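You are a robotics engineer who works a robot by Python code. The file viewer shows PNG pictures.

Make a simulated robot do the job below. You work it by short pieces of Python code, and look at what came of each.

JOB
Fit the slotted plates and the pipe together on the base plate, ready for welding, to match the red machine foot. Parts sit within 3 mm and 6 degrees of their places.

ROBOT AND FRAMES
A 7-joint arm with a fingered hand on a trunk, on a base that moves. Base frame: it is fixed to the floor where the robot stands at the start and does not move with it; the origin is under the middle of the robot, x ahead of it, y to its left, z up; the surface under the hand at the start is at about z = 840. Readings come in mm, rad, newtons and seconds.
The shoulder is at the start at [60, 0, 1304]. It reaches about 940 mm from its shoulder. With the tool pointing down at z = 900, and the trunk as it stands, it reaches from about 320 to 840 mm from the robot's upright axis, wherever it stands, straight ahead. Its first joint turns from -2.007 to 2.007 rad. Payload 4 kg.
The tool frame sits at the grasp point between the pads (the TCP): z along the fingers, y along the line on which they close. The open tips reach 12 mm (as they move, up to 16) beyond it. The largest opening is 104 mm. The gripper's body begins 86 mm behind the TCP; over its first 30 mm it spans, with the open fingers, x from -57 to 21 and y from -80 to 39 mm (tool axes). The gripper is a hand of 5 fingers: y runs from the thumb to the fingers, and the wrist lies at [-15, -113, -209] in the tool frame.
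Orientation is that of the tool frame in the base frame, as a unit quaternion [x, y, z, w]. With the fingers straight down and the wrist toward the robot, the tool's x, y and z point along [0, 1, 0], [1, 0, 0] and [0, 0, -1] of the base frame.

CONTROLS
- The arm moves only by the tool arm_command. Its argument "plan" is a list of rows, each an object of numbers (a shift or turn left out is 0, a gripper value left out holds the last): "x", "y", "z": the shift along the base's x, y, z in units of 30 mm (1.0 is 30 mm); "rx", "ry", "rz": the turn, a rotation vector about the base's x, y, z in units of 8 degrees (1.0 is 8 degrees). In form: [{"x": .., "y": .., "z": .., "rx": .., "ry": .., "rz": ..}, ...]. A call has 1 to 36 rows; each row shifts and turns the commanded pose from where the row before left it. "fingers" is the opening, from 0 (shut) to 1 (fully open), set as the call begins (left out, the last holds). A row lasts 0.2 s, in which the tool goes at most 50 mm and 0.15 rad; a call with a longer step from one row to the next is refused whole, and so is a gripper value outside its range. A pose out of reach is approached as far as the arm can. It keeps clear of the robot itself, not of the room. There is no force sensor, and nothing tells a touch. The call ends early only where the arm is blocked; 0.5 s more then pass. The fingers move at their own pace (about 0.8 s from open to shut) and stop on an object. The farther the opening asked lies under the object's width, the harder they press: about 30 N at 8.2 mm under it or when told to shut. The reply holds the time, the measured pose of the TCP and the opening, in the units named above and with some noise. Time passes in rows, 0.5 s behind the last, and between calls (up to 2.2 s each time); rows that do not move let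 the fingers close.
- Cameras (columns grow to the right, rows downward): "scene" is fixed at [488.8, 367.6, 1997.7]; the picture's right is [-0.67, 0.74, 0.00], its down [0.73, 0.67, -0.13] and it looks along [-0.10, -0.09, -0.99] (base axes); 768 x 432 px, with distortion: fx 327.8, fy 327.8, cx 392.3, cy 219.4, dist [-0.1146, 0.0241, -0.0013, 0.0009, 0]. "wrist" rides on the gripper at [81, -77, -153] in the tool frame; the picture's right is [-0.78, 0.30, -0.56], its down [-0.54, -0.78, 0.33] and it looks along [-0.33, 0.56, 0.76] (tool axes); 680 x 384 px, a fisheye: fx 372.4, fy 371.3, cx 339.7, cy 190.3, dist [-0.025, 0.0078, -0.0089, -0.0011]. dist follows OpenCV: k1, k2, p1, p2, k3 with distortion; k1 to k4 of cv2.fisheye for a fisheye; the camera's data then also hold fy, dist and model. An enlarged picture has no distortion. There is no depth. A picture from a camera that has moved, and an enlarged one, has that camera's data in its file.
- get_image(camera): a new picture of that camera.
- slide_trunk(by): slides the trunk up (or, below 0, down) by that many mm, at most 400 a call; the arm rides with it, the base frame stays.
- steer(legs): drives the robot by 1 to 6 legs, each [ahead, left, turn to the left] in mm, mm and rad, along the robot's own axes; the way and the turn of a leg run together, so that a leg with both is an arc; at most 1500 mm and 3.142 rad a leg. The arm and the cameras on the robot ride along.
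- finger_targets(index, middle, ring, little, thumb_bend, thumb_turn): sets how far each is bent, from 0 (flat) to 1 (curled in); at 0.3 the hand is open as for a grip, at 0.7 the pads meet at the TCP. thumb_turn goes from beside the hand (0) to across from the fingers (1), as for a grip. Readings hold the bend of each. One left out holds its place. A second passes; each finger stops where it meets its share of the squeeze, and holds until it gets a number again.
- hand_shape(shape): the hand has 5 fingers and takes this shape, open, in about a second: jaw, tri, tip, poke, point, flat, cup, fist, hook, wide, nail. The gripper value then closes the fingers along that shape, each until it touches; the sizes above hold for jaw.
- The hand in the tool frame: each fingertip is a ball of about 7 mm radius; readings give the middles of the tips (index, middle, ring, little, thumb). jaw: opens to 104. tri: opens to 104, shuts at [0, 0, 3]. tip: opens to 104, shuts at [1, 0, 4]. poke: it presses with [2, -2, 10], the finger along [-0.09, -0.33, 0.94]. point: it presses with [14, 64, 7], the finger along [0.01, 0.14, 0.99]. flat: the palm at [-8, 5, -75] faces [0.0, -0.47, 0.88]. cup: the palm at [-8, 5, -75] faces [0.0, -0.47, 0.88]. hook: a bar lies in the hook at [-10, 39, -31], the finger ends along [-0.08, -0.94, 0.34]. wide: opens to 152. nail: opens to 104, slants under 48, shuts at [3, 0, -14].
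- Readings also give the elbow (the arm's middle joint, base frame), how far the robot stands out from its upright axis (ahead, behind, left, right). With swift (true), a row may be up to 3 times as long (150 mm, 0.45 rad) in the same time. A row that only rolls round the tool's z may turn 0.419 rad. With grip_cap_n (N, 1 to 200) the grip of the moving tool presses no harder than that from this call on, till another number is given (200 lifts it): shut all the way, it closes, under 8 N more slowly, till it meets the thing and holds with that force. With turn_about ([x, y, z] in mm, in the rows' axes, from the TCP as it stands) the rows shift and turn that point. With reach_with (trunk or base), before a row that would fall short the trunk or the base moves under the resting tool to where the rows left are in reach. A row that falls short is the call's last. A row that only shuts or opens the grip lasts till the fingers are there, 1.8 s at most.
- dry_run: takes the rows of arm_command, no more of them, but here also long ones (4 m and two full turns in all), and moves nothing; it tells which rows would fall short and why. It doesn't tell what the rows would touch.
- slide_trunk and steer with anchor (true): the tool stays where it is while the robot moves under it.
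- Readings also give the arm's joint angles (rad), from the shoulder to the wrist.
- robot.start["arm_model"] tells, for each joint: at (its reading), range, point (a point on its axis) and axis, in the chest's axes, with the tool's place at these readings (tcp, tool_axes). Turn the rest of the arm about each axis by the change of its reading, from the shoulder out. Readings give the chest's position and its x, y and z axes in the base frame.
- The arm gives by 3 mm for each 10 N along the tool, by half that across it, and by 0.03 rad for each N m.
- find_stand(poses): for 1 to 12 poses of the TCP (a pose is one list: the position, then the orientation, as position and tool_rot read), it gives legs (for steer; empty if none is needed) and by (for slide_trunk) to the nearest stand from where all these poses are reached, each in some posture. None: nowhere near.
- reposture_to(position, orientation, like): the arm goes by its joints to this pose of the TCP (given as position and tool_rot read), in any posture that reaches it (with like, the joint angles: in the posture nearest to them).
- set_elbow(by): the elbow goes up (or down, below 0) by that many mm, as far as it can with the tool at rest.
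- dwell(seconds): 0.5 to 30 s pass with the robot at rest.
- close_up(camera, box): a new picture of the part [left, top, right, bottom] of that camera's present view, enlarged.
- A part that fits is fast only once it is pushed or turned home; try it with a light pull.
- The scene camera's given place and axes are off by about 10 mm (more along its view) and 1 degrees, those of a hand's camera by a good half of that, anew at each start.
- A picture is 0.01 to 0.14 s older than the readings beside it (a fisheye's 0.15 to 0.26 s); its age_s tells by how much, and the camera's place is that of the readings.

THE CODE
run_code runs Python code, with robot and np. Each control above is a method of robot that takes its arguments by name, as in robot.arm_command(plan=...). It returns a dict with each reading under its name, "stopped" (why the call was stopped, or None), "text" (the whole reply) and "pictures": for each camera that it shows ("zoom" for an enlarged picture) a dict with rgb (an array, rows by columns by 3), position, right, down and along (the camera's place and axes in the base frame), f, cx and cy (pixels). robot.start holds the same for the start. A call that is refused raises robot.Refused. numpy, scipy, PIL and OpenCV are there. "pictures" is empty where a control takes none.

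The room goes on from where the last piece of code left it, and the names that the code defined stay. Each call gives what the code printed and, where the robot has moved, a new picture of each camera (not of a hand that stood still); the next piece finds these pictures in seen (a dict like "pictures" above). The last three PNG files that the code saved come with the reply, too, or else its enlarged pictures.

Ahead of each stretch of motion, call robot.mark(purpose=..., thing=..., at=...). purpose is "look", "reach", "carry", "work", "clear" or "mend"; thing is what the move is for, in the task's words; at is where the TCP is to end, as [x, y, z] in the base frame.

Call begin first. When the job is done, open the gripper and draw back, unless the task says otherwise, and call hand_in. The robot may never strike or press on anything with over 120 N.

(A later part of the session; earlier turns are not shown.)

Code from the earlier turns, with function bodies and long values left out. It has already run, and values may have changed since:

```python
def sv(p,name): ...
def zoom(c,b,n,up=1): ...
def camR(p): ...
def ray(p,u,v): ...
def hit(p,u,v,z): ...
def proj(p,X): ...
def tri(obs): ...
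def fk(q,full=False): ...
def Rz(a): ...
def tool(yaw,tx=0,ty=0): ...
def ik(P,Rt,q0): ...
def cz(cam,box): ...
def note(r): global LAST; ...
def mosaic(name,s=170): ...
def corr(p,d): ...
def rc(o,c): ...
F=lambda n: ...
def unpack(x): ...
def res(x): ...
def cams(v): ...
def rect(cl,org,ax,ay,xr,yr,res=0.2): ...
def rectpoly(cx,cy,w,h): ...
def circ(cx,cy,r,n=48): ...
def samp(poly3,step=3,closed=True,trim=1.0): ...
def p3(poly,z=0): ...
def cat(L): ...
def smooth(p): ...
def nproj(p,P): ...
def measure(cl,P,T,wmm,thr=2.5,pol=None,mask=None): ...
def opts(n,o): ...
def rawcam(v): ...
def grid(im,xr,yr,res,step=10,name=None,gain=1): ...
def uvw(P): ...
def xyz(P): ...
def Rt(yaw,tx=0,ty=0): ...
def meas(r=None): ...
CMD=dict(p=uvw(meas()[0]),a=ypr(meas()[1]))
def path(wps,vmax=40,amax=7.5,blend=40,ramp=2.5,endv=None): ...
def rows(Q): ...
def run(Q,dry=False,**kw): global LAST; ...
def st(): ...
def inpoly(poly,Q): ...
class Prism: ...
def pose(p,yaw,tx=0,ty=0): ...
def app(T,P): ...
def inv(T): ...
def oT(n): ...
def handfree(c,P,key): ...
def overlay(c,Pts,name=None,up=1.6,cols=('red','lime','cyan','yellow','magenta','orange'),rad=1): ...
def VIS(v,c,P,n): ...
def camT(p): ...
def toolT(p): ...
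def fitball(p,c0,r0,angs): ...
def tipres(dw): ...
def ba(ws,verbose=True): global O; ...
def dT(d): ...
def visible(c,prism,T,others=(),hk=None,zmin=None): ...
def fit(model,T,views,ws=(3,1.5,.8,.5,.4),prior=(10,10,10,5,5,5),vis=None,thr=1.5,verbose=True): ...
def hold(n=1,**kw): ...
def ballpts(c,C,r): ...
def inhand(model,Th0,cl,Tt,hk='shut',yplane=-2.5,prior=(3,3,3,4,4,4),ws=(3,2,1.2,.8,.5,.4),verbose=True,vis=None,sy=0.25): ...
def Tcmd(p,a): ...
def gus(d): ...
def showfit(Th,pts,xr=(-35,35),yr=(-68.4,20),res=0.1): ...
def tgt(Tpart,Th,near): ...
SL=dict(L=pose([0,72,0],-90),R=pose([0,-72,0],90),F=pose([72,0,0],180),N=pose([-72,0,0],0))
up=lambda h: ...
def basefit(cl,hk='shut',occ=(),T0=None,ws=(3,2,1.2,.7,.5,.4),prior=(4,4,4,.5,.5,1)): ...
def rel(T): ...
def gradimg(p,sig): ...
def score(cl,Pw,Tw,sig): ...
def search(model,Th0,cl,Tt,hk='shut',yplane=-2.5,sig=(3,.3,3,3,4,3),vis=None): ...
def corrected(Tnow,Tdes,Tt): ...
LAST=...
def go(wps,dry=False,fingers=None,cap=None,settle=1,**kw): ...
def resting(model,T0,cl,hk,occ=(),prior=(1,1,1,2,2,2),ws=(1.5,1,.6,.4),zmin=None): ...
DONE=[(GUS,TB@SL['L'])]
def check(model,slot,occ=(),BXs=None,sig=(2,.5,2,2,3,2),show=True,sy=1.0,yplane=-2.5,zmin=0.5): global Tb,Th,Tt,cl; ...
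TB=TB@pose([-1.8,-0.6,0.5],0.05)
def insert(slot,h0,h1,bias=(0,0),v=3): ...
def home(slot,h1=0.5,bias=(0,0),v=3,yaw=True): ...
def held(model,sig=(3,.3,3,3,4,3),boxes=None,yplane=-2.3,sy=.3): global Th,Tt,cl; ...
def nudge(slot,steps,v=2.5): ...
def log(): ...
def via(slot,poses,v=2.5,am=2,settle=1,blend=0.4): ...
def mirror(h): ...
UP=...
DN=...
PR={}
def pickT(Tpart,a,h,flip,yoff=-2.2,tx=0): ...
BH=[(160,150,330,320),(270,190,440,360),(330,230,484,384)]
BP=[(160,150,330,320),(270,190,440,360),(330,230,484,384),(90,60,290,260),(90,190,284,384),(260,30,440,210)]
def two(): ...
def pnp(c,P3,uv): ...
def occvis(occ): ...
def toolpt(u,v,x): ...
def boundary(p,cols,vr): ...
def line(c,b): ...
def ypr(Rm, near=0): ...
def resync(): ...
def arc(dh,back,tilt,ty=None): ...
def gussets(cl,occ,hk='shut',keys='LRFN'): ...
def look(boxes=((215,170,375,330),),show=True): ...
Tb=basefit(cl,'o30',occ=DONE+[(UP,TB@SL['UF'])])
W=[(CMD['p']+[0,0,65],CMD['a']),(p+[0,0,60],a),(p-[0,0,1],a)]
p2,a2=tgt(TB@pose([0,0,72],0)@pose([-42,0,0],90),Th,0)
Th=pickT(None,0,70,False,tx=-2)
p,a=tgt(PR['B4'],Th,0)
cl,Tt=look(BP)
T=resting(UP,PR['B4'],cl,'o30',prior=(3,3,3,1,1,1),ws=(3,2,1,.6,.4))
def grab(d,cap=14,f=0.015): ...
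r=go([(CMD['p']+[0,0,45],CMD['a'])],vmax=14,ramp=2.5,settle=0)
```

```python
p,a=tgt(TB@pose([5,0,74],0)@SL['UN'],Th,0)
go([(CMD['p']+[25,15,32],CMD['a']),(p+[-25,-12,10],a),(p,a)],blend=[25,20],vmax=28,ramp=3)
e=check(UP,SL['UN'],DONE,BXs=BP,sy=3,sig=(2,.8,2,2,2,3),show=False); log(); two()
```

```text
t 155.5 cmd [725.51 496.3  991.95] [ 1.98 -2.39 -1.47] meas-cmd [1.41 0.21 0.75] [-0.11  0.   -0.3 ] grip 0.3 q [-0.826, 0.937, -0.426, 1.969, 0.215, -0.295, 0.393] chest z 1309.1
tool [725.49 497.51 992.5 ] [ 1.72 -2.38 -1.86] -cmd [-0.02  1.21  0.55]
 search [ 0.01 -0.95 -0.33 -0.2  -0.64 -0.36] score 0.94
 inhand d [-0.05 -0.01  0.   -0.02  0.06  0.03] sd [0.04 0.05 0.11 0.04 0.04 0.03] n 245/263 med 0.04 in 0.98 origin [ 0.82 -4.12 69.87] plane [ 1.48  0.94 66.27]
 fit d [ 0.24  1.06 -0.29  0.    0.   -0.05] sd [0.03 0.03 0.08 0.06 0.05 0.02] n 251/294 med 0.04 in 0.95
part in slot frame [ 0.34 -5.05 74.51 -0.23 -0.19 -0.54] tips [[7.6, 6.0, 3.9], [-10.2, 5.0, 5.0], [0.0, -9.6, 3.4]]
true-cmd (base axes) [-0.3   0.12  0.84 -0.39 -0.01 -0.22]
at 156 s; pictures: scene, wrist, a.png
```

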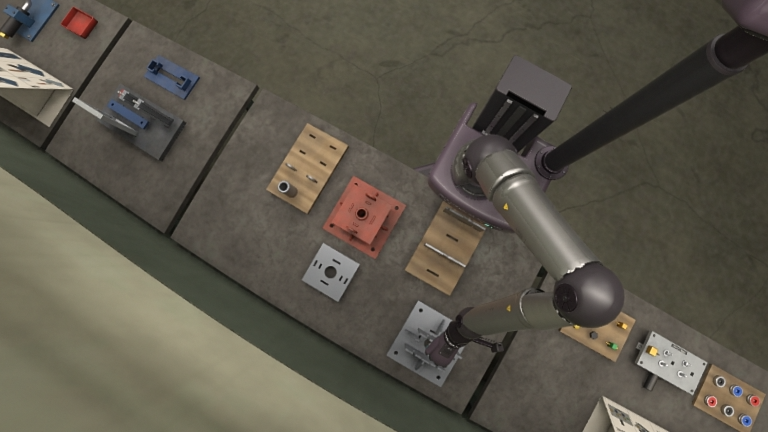

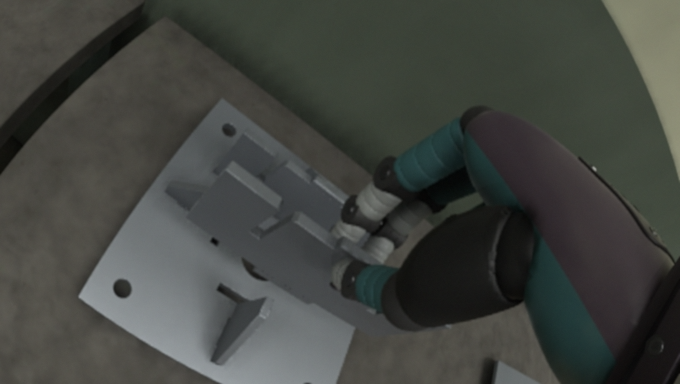

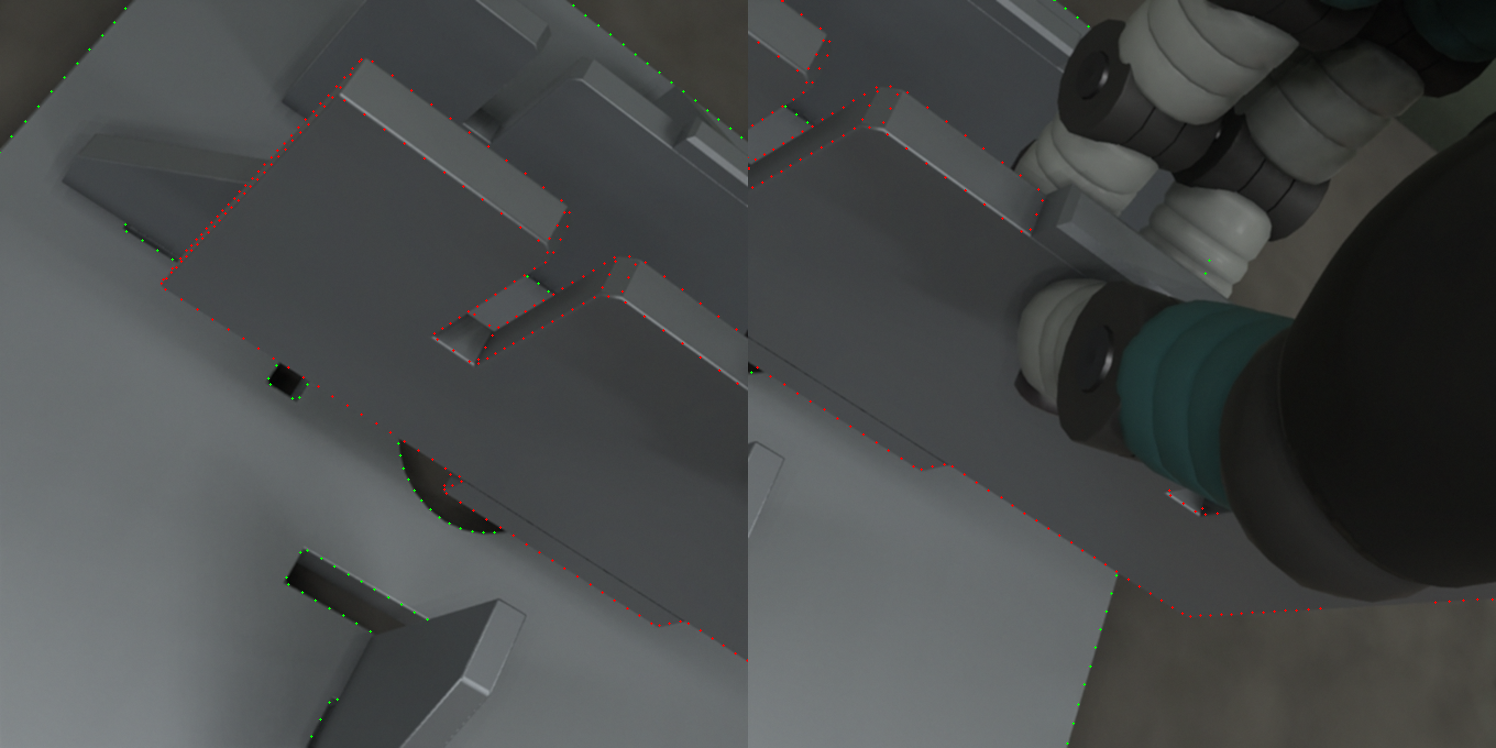

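```python
gussets(cl,[(UP,Tt@Th)],keys='N')
via(SL['UN'],[(0,-4,50,0,0,0),(0,-3,25,0,0,0),(0,-0.8,12.5,0,0,0)],v=11,blend=8)
e=check(UP,SL['UN'],DONE,BXs=BP,sy=3,sig=(1.5,.8,1.5,1.5,1.5,2),show=False); log(); two()
```

```text
fit d [-0.12 -0.5  -0.28 -0.18 -0.27 -0.35] sd [0.09 0.14 0.46 0.24 0.21 0.16] n 147/156 med 0.05 in 0.90
N [-0.12 -0.5  -0.28 -0.18 -0.27 -0.35]
t 157.6 cmd [721.52 496.28 929.93] [ 2.53 -2.15 -1.65] meas-cmd [0.87 0.64 0.47] [-0.09 -0.05 -0.28] grip 0.3 q [-0.808, 1.119, -0.387, 1.902, 0.22, -0.405, 0.447] chest z 1308.7
tool [724.   496.35 930.43] [ 2.26 -2.39 -1.87] -cmd [2.48 0.07 0.5 ]
 search [-0.32 -0.85 -0.01  0.43  0.97 -2.14] score 0.94
 inhand d [-0.06 -0.01 -0.16  0.17 -0.01 -0.08] sd [0.04 0.04 0.09 0.04 0.04 0.03] n 248/266 med 0.06 in 0.97 origin [-0.63 -4.88 70.03] plane [ 1.84  1.07 66.44]
 fit d [ 1.49 -0.93  0.34  0.02  0.02  0.03] sd [0.04 0.04 0.07 0.09 0.08 0.02] n 183/226 med 0.05 in 0.94
part in slot frame [-0.32 -1.69 11.66  0.35  0.79 -2.32] tips [[7.2, 6.6, 4.0], [-10.2, 5.0, 5.0], [0.0, -9.6, 3.4]]
true-cmd (base axes) [ 0.96  1.08  0.15 -0.22 -0.27 -0.3 ]
at 158 s; pictures: scene, wrist, a.png
```

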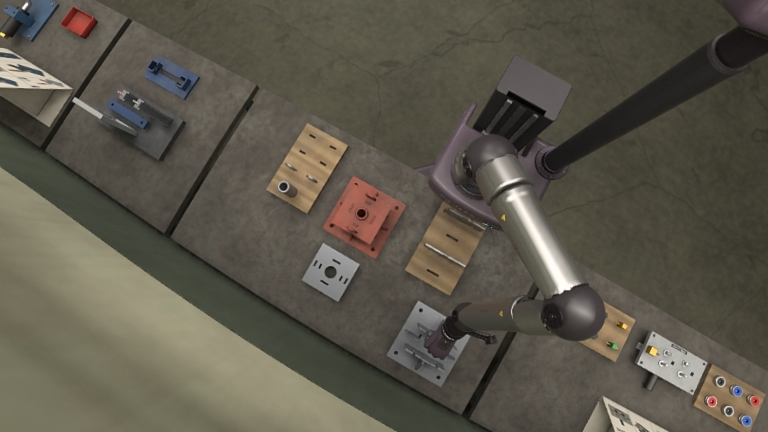

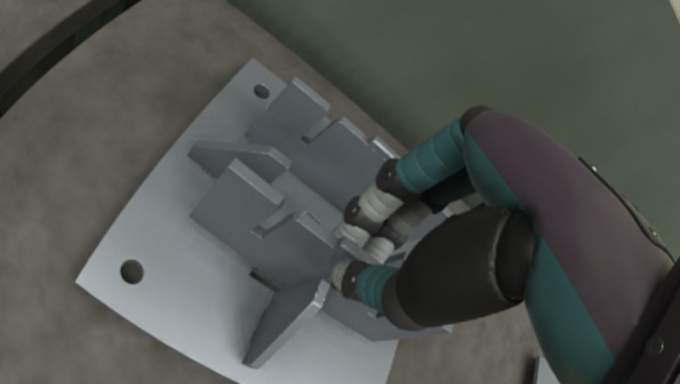

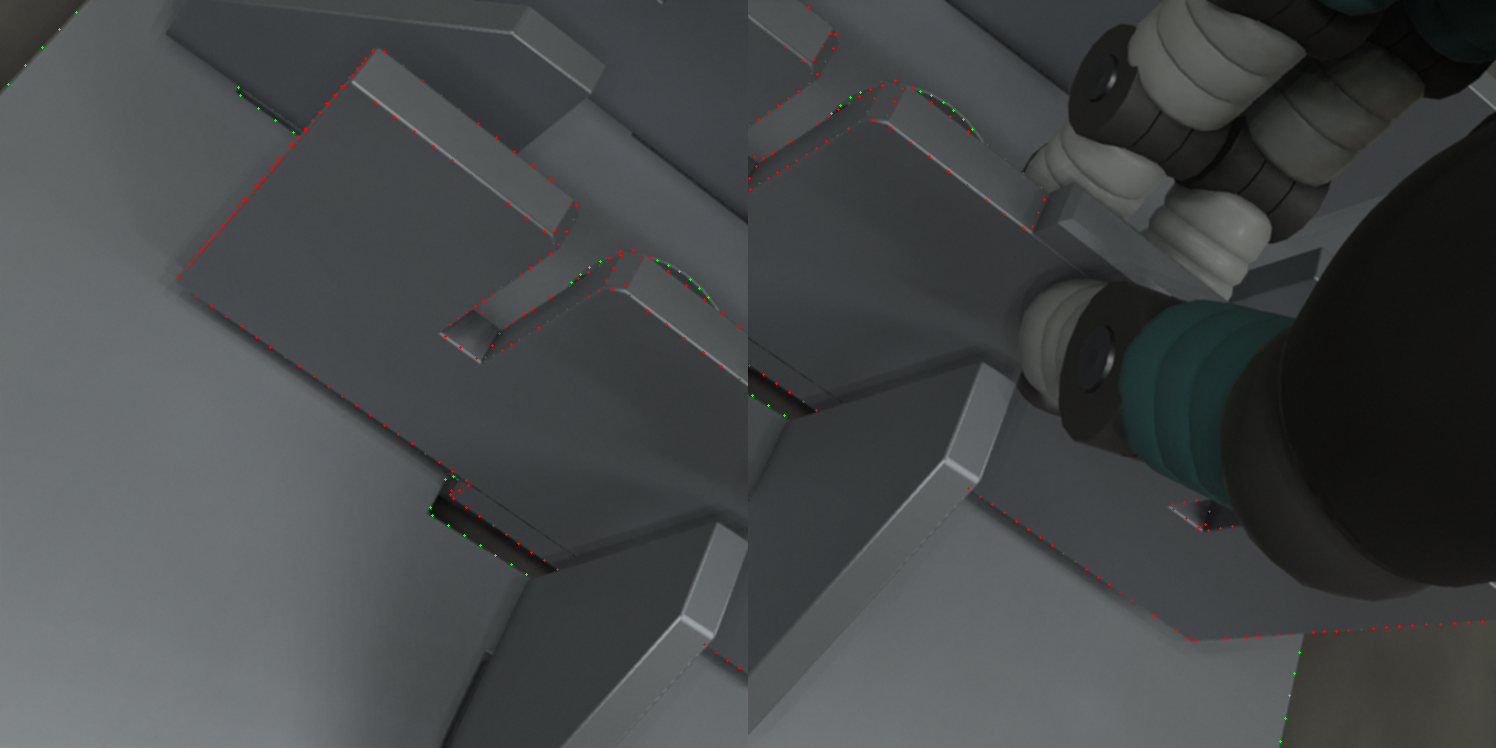

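```python
via(SL['UN'],[(0,0,11.3,0.3,0,0)],v=2,am=1.2)
e=check(UP,SL['UN'],DONE,BXs=BP,sy=3,sig=(1.5,.8,1.5,1.5,1.5,2),show=False); log(); two()
```

```text
t 158.7 cmd [719.65 495.72 929.61] [ 4.83 -2.26 -0.85] meas-cmd [-0.66  0.64  0.89] [ 0.07 -0.22 -0.02] grip 0.3 q [-0.759, 1.107, -0.353, 1.922, 0.148, -0.452, 0.443] chest z 1308.7
tool [720.21 495.25 929.86] [ 4.85 -2.4  -0.99] -cmd [ 0.56 -0.47  0.25]
 search [-0.35 -1.16 -0.32  0.11 -0.39  0.85] score 0.93
 inhand d [ 0.05  0.03  0.27 -0.07  0.05  0.03] sd [0.05 0.05 0.11 0.04 0.05 0.03] n 247/263 med 0.05 in 0.89 origin [-0.47 -4.91 70.09] plane [ 2.09  1.04 66.49]
 fit d [-0.14 -0.65 -0.7   0.12  0.16  0.29] sd [0.04 0.04 0.07 0.09 0.08 0.03] n 197/241 med 0.05 in 0.94
part in slot frame [-0.39  0.47 11.92  0.3  -0.32  0.91] tips [[7.2, 6.6, 4.0], [-10.2, 5.0, 5.0], [-0.6, -9.8, 2.1]]
true-cmd (base axes) [ 0.48  0.57  0.83 -0.24 -0.32 -0.27]
at 159 s; pictures: scene, wrist, a.png
```

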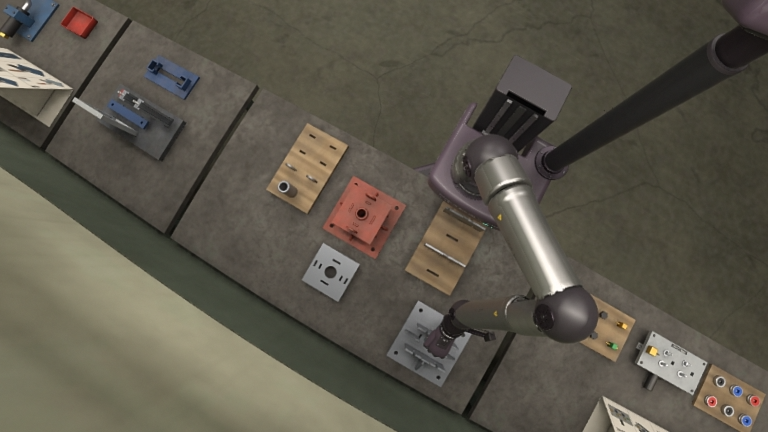

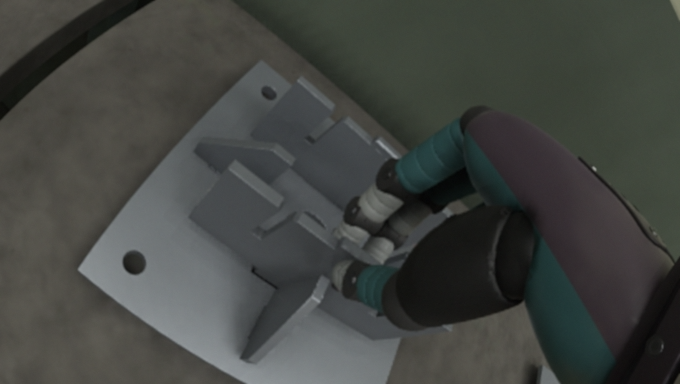

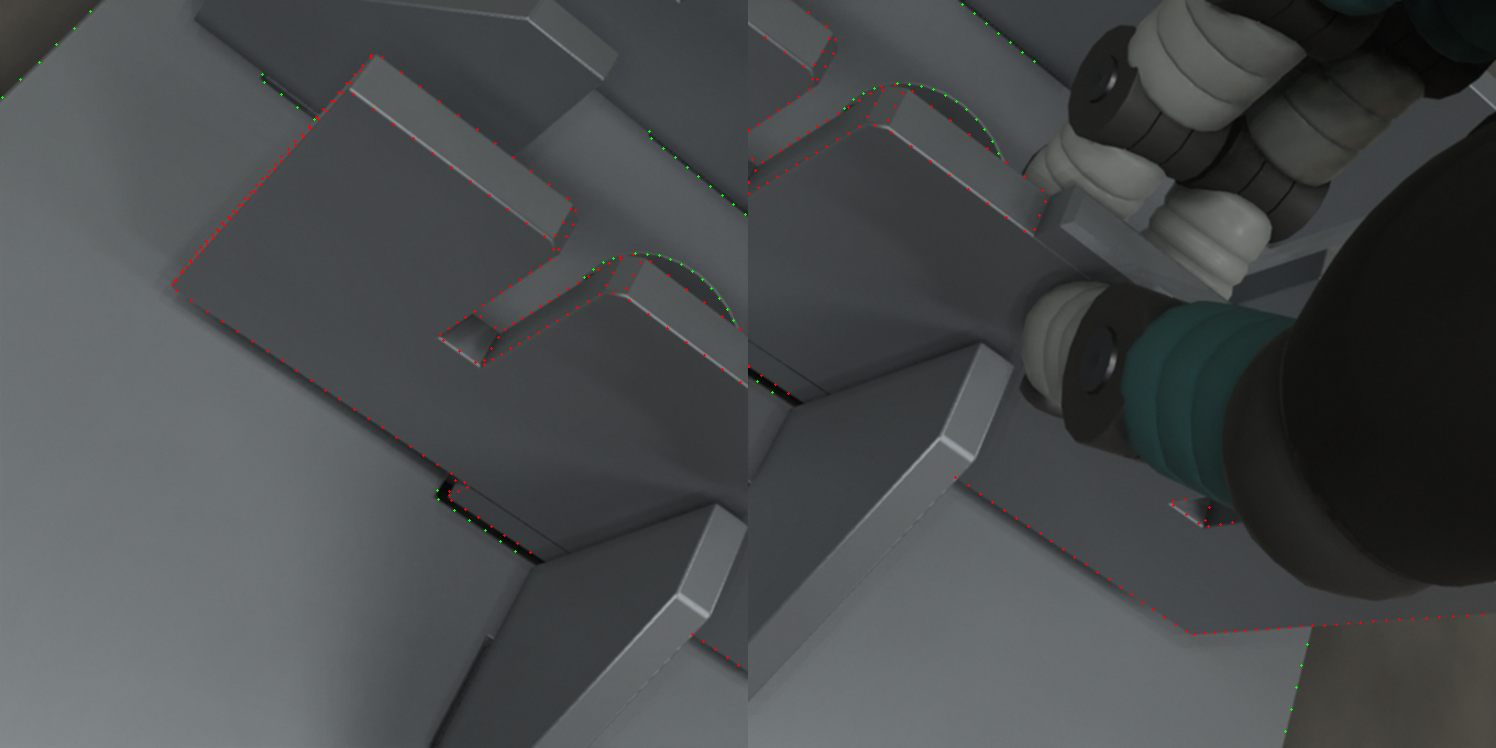

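```python
via(SL['UN'],[(0.1,-0.1,11,0.3,-0.2,-0.25),(0.1,-0.1,7.2,0.3,-0.2,-0.25)],v=2,am=1.2)
e=check(UP,SL['UN'],DONE,BXs=BP,sy=3,sig=(1.5,.8,1.5,1.5,1.5,2),show=False); log(); two()
```

```text
t 159.7 cmd [720.26 496.33 924.89] [ 3.67 -2.25 -0.98] meas-cmd [0.4  1.08 0.71] [ 0.24 -0.16  0.05] grip 0.3 q [-0.771, 1.122, -0.358, 1.909, 0.178, -0.442, 0.449] chest z 1308.7
tool [720.2  496.26 926.9 ] [ 3.74 -2.42 -0.99] -cmd [-0.06 -0.07  2.01]
 search [-0.05 -1.17 -0.16 -0.11  0.42 -0.1 ] score 0.96
 inhand d [ 0.05  0.17  0.1   0.05 -0.04  0.04] sd [0.05 0.05 0.11 0.04 0.05 0.03] n 245/252 med 0.06 in 0.96 origin [-0.97 -4.88 70.15] plane [ 2.13  1.05 66.56]
 fit d [-0.06 -0.31 -0.28 -0.06 -0.07  0.09] sd [0.04 0.04 0.07 0.08 0.08 0.02] n 209/252 med 0.06 in 0.94
part in slot frame [-0.37  0.46  8.65  0.45 -0.1  -0.05] tips [[7.2, 6.6, 4.0], [-10.2, 5.0, 5.0], [-0.6, -9.8, 2.1]]
true-cmd (base axes) [ 0.1   0.23  2.34  0.05 -0.11 -0.02]
at 160 s; pictures: scene, wrist, a.png
```

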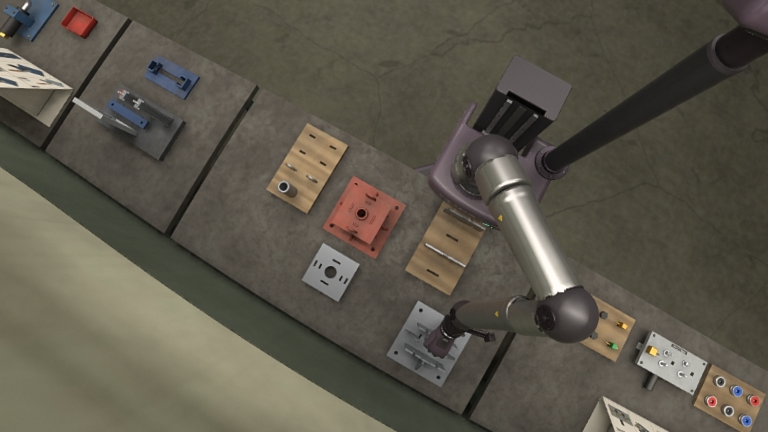

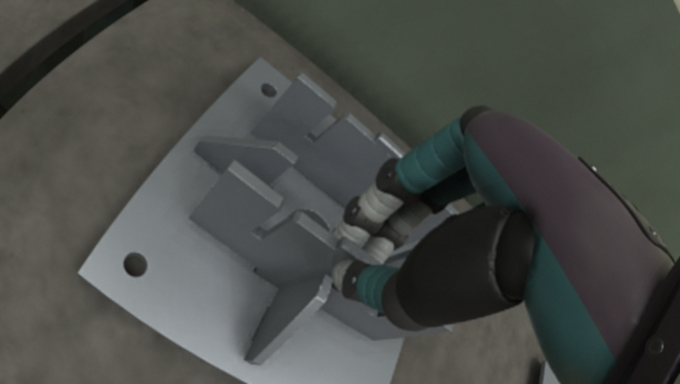

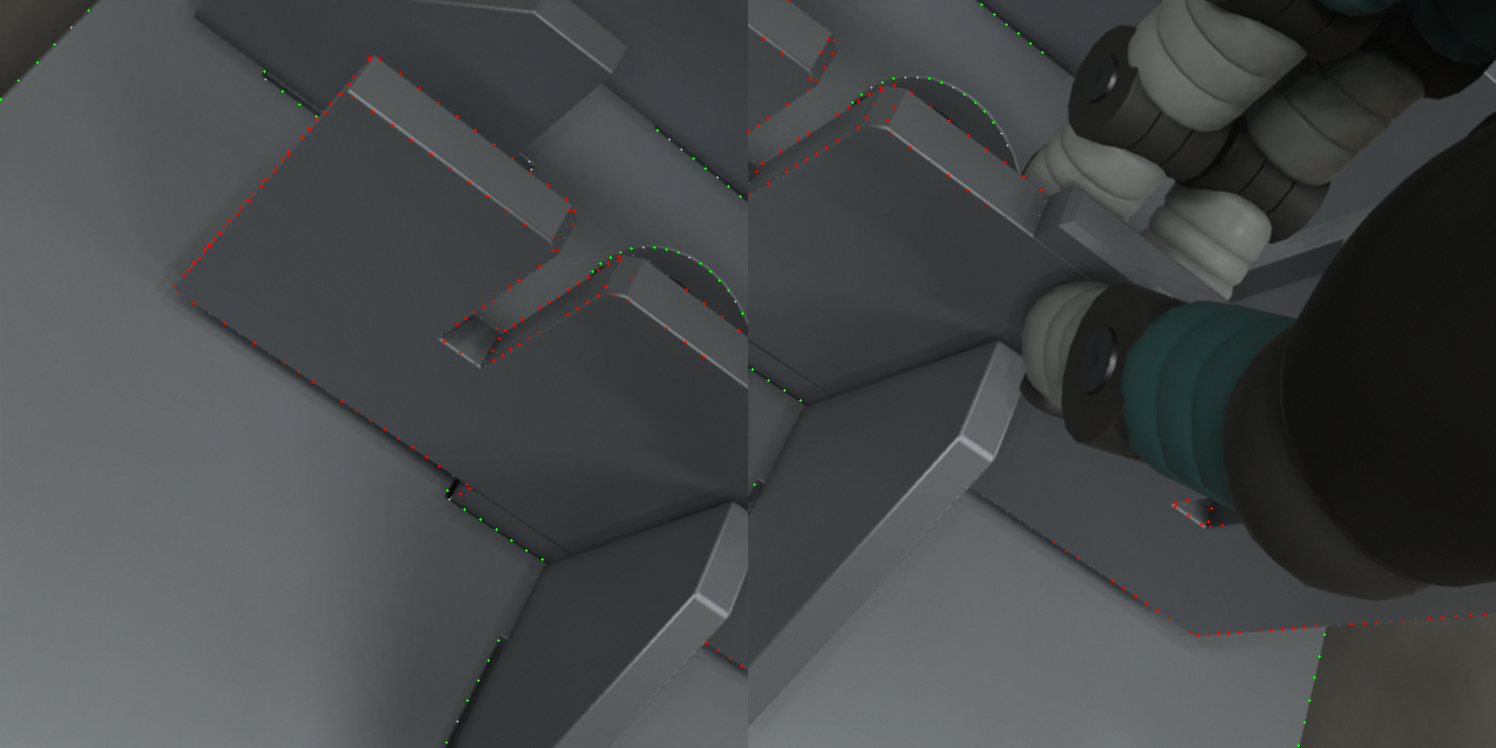

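```python
nudge(SL['UN'],[(0.6,-0.8,0.5),(0.6,-0.8,-3)],v=1.5)
e=check(UP,SL['UN'],DONE,BXs=BP,sy=3,sig=(1.5,.8,1.5,1.5,1.5,2),show=False); log(); two()
```

```text
t 160.9 cmd [721.08 496.91 921.89] [ 3.67 -2.25 -0.98] meas-cmd [-0.99  0.22  1.01] [ 0.24 -0.16  0.05] grip 0.3 q [-0.77, 1.133, -0.356, 1.902, 0.178, -0.447, 0.449] chest z 1308.7
tool [721.25 496.42 920.88] [ 3.69 -2.33 -0.94] -cmd [ 0.18 -0.49 -1.  ]
 search [-0.08 -1.02  0.03  0.   -0.2   0.02] score 0.95
 inhand d [-0.09 -0.11 -0.06 -0.03  0.14 -0.05] sd [0.06 0.05 0.11 0.04 0.05 0.03] n 238/249 med 0.06 in 0.96 origin [-0.9  -4.8  70.19] plane [ 2.13  1.1  66.59]
 fit d [ 0.27 -0.52 -1.4  -0.03 -0.    0.  ] sd [0.04 0.04 0.07 0.08 0.07 0.02] n 206/251 med 0.06 in 0.94
part in slot frame [ 0.09 -0.21  3.68  0.45 -0.19 -0.04] tips [[7.2, 6.6, 4.0], [-10.2, 5.0, 5.0], [-0.6, -9.8, 2.1]]
true-cmd (base axes) [-0.08 -0.01  0.41  0.08 -0.08  0.01]
at 161 s; pictures: scene, wrist, a.png
```

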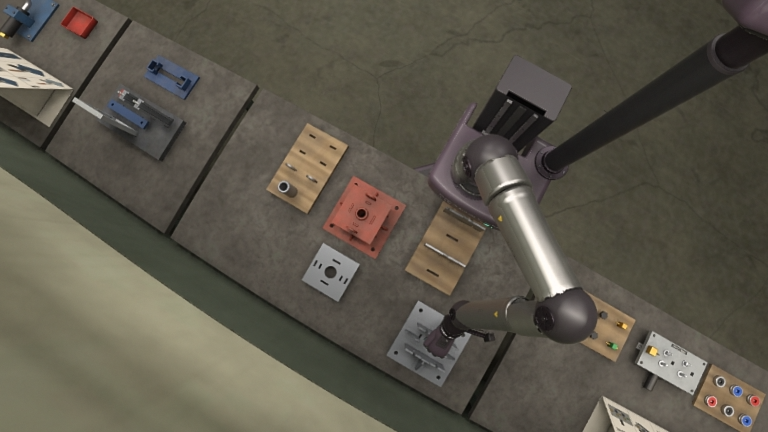

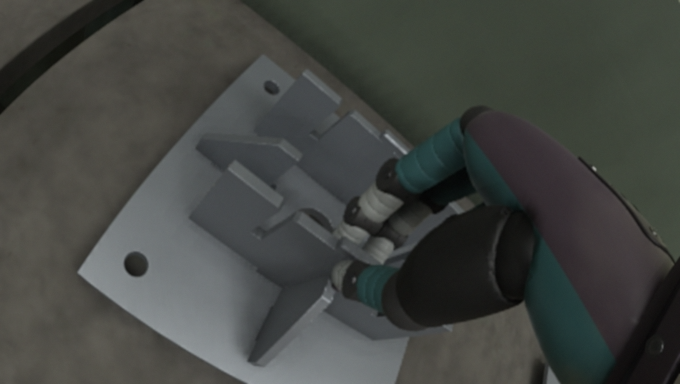

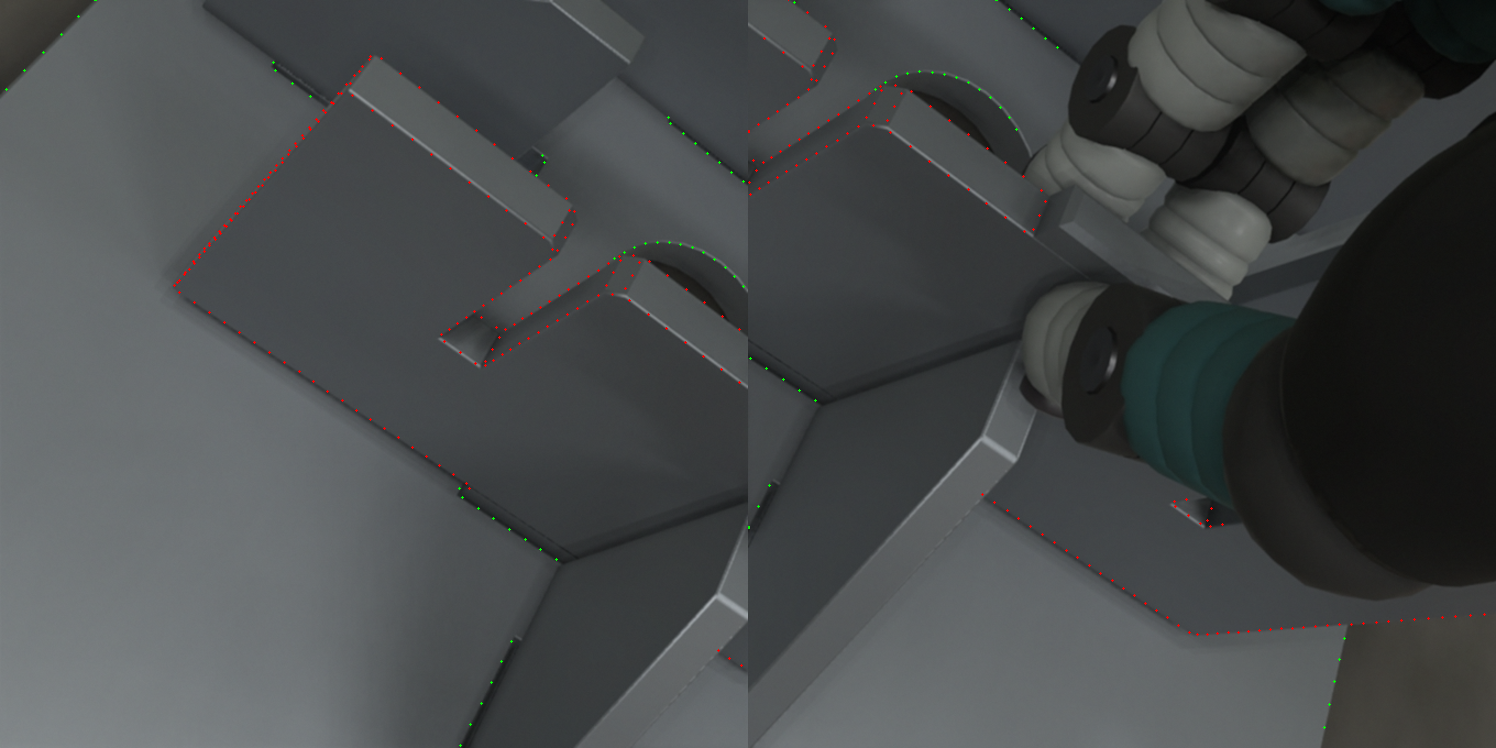

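```python
nudge(SL['UN'],[(0,0,-3.4)],v=2)
robot.mark(purpose='clear',thing='slotted plate',at=xyz(CMD['p']+[0,0,80]).tolist())
hold(1,fingers=0.27)
cl,Tt=look(BP); Tb=basefit(cl,'o30',occ=DONE+[(UP,TB@SL['UN'])]); T=resting(UP,Tb@SL['UN'],cl,'o30',occ=DONE,prior=(1,1,.2,2,.2,2)); print('seated',rel(inv(Tb@SL['UN'])@T))
overlay(cl[0],[app(T,UP.P)[fit.last[0][1]]],'a.png',up=1.0)
DONE.append((UP,TB@SL['UN']))
go([(CMD['p']+[0,0,80],CMD['a'])],vmax=30,settle=0)
Th=pickT(None,0,67.5,True,yoff=-1.4,tx=-2); p,a=tgt(PR['B1'],Th,-180); print(p,a)
robot.mark(purpose='reach',thing='slotted plate',at=xyz(p).tolist())
r=note(robot.steer(legs=[[-80,0,0]])); resync(); print(r['robot x, y, heading'],uvw(r['robot x, y, heading'][:2]+[0]))
SL.update(DR=pose([0,-42,0],180),DL=pose([0,42,0],180))
p2,a2=tgt(TB@SL['DR'],Th,-90); print(p2,a2)
W=[([520,440,1010],[-90,-2,0]),(p+[15,0,70],a+[8,0,0]),(p+[0,0,40],a),(p-[-0.5,0,1],a)]
go(W,dry=True,blend=[80,25,15])
go(W+[(p+[0,0,100],a),(p2+[0,0,110],a2),(p2,a2)],dry=True,blend=5,vmax=70,amax=13)
```

```text
t 161.8 cmd [721.08 496.91 918.49] [ 3.67 -2.25 -0.98] meas-cmd [0.25 1.17 1.61] [ 0.24 -0.16  0.05] grip 0.3 q [-0.77, 1.141, -0.354, 1.895, 0.183, -0.447, 0.449] chest z 1308.7
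t 163.4 cmd [721.08 496.91 918.49] [ 3.67 -2.25 -0.98] meas-cmd [-0.49  1.54 -0.79] [ 0.24 -0.16  0.05] grip 29.1 q [-0.768, 1.145, -0.354, 1.895, 0.182, -0.449, 0.449] chest z 1308.7
tool [721.56 497.65 919.16] [ 3.73 -2.42 -1.04] -cmd [0.49 0.74 0.68]
 fit d [ 0.53  0.61  0.63 -0.11 -0.09  0.05] sd [0.04 0.04 0.07 0.08 0.07 0.02] n 210/260 med 0.06 in 0.93
 fit d [ 0.13 -0.16  0.    0.04  0.09  0.74] sd [0.09 0.13 0.17 0.07 0.09 0.12] n 181/184 med 0.08 in 0.96
seated [ 0.13 -0.16  0.    0.04  0.09  0.74]
t 164.9 cmd [721.08 496.91 998.49] [ 3.67 -2.25 -0.98] meas-cmd [-0.93  0.93  0.51] [ 0.24 -0.16  0.05] grip 29.1 q [-0.792, 0.906, -0.398, 1.995, 0.15, -0.321, 0.403] chest z 1308.7
[330.64 384.19 923.59] [-180.21   -2.     -0.  ]
t 166.6 pos [513.8, 627.7, 999.8] q [0.597, 0.802, 0.012, 0.019] grip 29.1 stopped None
[54.5, 340.9, 0.218] [128.45 320.44   0.  ]
[760.22 450.68 915.86] [-91.  -2.   0.]
29 every row is in reach
fingertips at the last pose, as now bent (base frame): [[221.0, 434.0, 919.0], [216.0, 451.0, 919.0], [243.0, 473.0, 978.0], [243.0, 485.0, 984.0], [261.0, 452.0, 919.0]]
28 every row is in reach
fingertips at the last pose, as now bent (base frame): [[657.0, 588.0, 913.0], [639.0, 584.0, 913.0], [617.0, 611.0, 972.0], [606.0, 611.0, 977.0], [639.0, 629.0, 912.0]]
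at 167 s; pictures: scene, wrist, a.png
```

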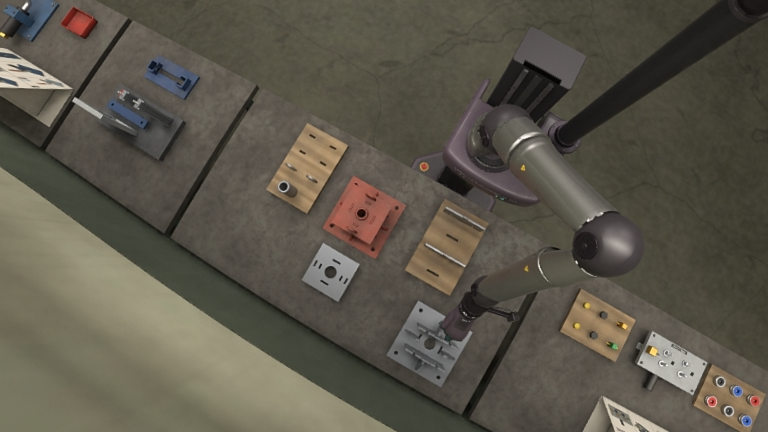

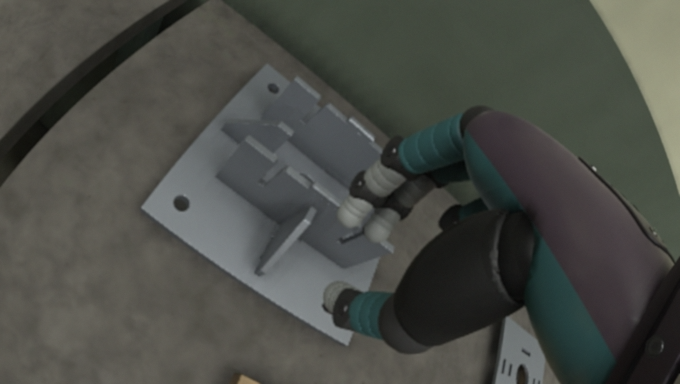

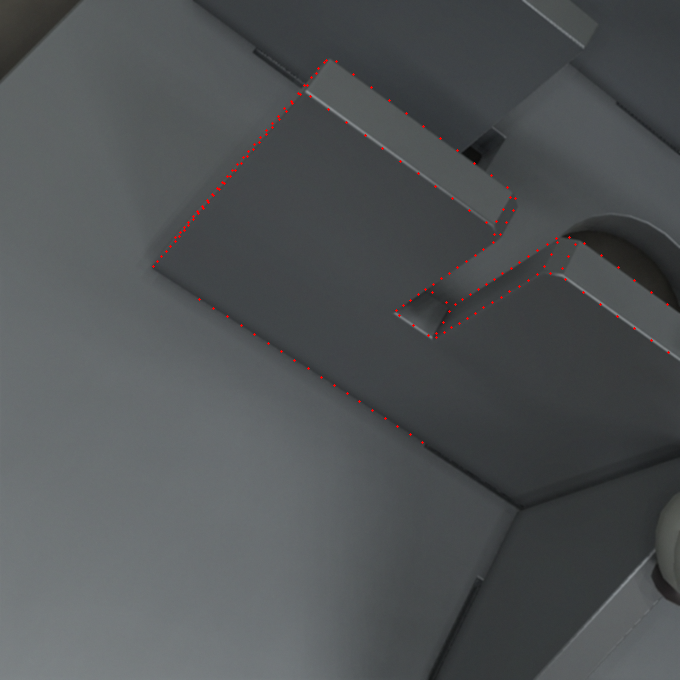

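```python
go(W,blend=[80,25,15],amax=8)
cl,Tt=look(BP)
T=resting(DN,PR['B1'],cl,'o30',prior=(3,3,3,1,1,1),ws=(3,2,1,.6,.4)); print('in tool',rel(inv(Th)@inv(Tt)@T),LAST['elbow'])
overlay(cl[0],[app(T,DN.P)[fit.last[0][1]]],'a.png',up=1.0);
```

```text
t 173.2 cmd [331.14 384.19 922.59] [-180.21   -2.     -0.  ] meas-cmd [ 2.2  -3.82 -1.89] [-0.21 -0.27 -0.08] grip 29.1 q [-1.232, 1.543, -0.894, 2.166, 1.389, 1.429, 2.313] chest z 1303.4
tool [334.31 380.42 921.61] [-180.41   -2.27   -0.04] -cmd [ 3.17 -3.77 -0.99]
 fit d [-2.34  1.79 -2.99 -0.59 -0.27 -0.22] sd [0.11 0.26 0.68 0.43 0.13 0.12] n 144/155 med 0.07 in 0.86
in tool [ 1.35  5.15 -1.02 -0.86 -0.23 -0.02] [155.1, 698.1, 1315.2]
at 173 s; pictures: scene, wrist, a.png
```

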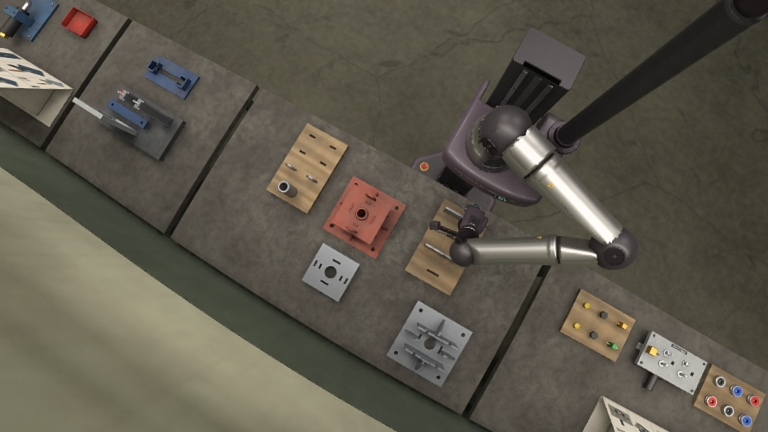

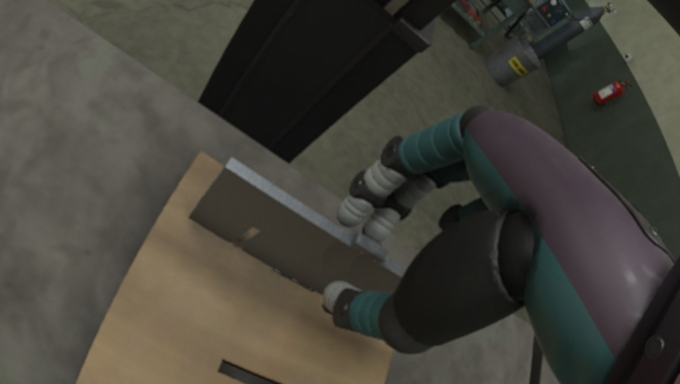

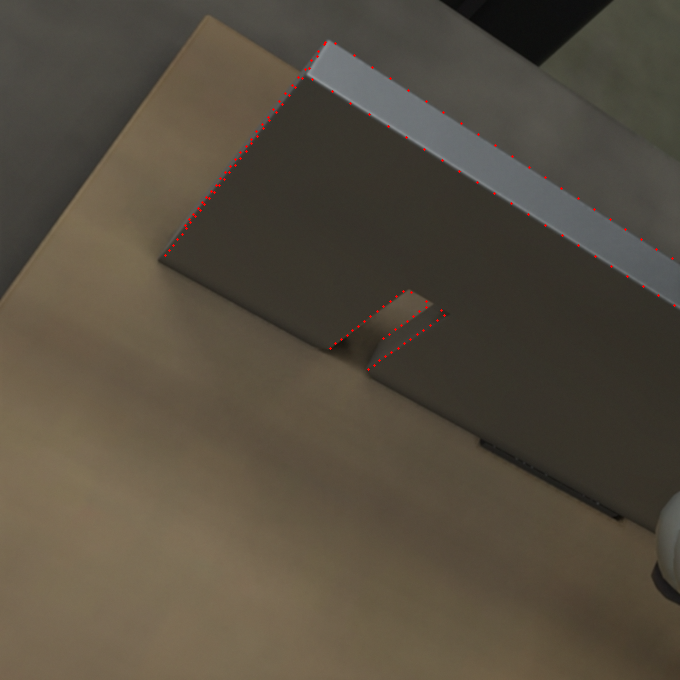

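```python
cp=app(T,np.array([0,0,63.9])); cur=app(Tt,np.array([0,-1.4,3.6])); d=uvw(cp-cur); print(d)
p=CMD['p']+d*[.92,1,1]; Q=np.array([np.r_[(CMD['p']+p)/2,CMD['a']],np.r_[p,CMD['a']]]); run(Q)
r=hold(1,fingers=0.015,grip_cap_n=14); print(r['fingertips'])
robot.mark(purpose='carry',thing='slotted plate',at=xyz([760,451,916]).tolist())
r=go([(CMD['p']+[0,0,45],CMD['a'])],vmax=14,ramp=2.5,settle=0); print(r['fingertips'],r['bend'])
held(DN,boxes=BH,sig=(2,1,2,3,2,3),sy=3); print(tgt(TB@SL['DR'],Th,-90))
```

```text
[-6.11  1.14 -1.  ]
t 174.2 cmd [325.53 385.33 921.59] [-180.21   -2.     -0.  ] meas-cmd [ 2.82 -1.68 -1.39] [-0.21 -0.27 -0.08] grip 29.1 q [-1.244, 1.539, -0.881, 2.176, 1.4, 1.421, 2.314] chest z 1303.4
t 177.0 cmd [325.53 385.33 921.59] [-180.21   -2.     -0.  ] meas-cmd [ 1.91 -1.16 -1.59] [-0.21 -0.2   0.01] grip 2.5 q [-1.246, 1.539, -0.878, 2.18, 1.401, 1.419, 2.314] chest z 1303.4
[[8.0, 5.4, 4.0], [-9.2, 6.2, 3.9], [-25.2, -5.0, -65.4], [-36.8, -6.5, -69.8], [-0.5, -10.2, 2.2]]
t 178.8 cmd [325.53 385.33 966.59] [-180.21   -2.     -0.  ] meas-cmd [ 0.44 -0.42 -0.69] [-0.21 -0.27 -0.08] grip 0.6 q [-1.285, 1.429, -0.99, 2.258, 1.285, 1.47, 2.32] chest z 1300.0
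[[7.2, 5.7, 3.8], [-9.2, 6.2, 3.9], [-24.0, -3.8, -65.5], [-37.1, -6.2, -71.4], [-0.7, -10.3, 3.0]] [0.7, 0.7, 1.0, 1.0, 0.68, 1.0]
tool [327.08 385.45 965.57] [-180.34   -2.2    -0.15] -cmd [ 1.55  0.11 -1.03]
 search [-0.17  0.65  3.34 -0.62 -0.38 -0.17] score 0.98
 inhand d [-0.21 -0.23  0.44 -0.22  0.14  0.14] sd [0.04 0.05 0.13 0.04 0.05 0.03] n 241/249 med 0.05 in 0.93 origin [-0.04 -4.66 63.64] plane [ 0.21 -0.61 60.09]
(array([759.99, 450.45, 912.1 ]), array([-90.98,  -2.84,   0.24]))
at 179 s; pictures: scene, wrist, a.png
```

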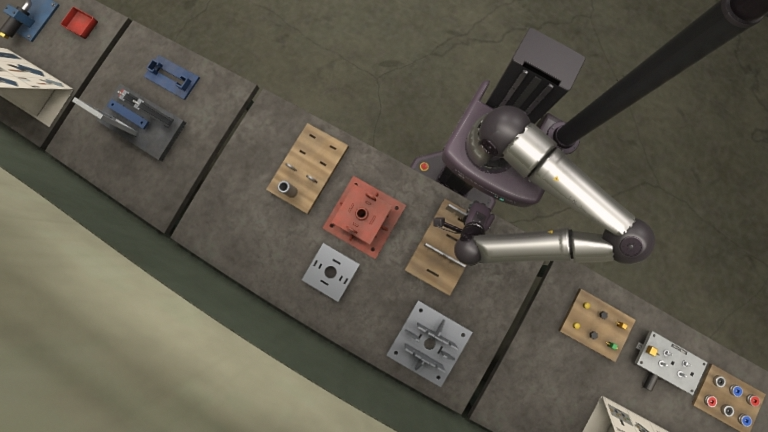

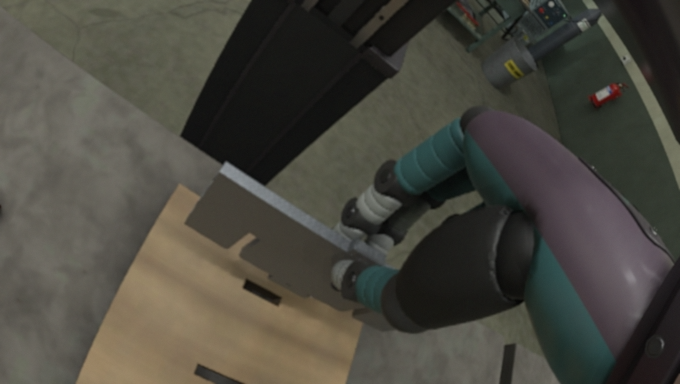

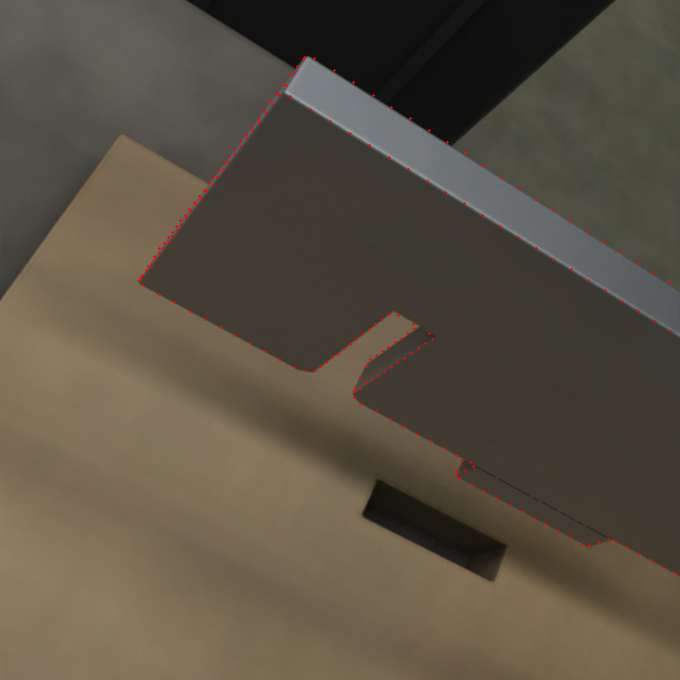

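```python
p,a=tgt(TB@pose([0,0.3,84],0)@SL['DR'],Th,-90); OFF=np.array([1.5,-1,-0.5])
W=[(CMD['p']+[15,3,55],CMD['a']+[3,0,0]),(p+[-50,-5,28],a+[-6,0,0]),(p+[0,0,20]-OFF,a),(p-OFF,a)]
go(W,dry=True,blend=[30,30,10],vmax=32,amax=6.5,ramp=3)
go(W,blend=[30,30,10],vmax=32,amax=6.5,ramp=3)
e=check(DN,SL['DR'],DONE,BXs=BP,sy=3,sig=(2,.8,2,2,2,3),show=False); log(); two()
```

```text
20 every row is in reach
fingertips at the last pose, as now bent (base frame): [[650.0, 603.0, 993.0], [634.0, 599.0, 993.0], [615.0, 609.0, 1061.0], [603.0, 609.0, 1067.0], [639.0, 617.0, 993.0]]
t 183.1 cmd [758.5  451.75 996.6 ] [-90.98  -2.84   0.24] meas-cmd [ 2.15 -0.51 -0.2 ] [ 0.05  0.05 -0.07] grip 2.2 q [-0.89, 1.564, -1.206, 0.974, 0.632, 1.316, 1.738] chest z 1301.0
tool [760.79 451.34 996.65] [-90.95  -2.89   0.14] -cmd [ 2.29 -0.41  0.05]
 search [ 0.08  0.22  0.54 -1.34 -0.1   1.07] score 0.97
 inhand d [ 0.3   0.08 -0.38 -0.33 -0.24 -0.02] sd [0.05 0.05 0.13 0.05 0.06 0.04] n 237/249 med 0.05 in 0.84 origin [-0.54 -6.58 63.37] plane [ 0.08 -0.63 59.91]
 fit d [-0.29  0.43 -0.62  0.07 -0.05  0.04] sd [0.04 0.04 0.14 0.13 0.06 0.04] n 209/354 med 0.08 in 0.89
part in slot frame [-0.51 -2.44 85.39 -1.55 -0.49  1.04] tips [[7.7, 5.6, 3.9], [-9.2, 6.2, 3.9], [0.2, -10.4, 2.2]]
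true-cmd (base axes) [ 2.68 -0.62  0.73 -0.12  0.14 -0.01]
at 183 s; pictures: scene, wrist, a.png
```

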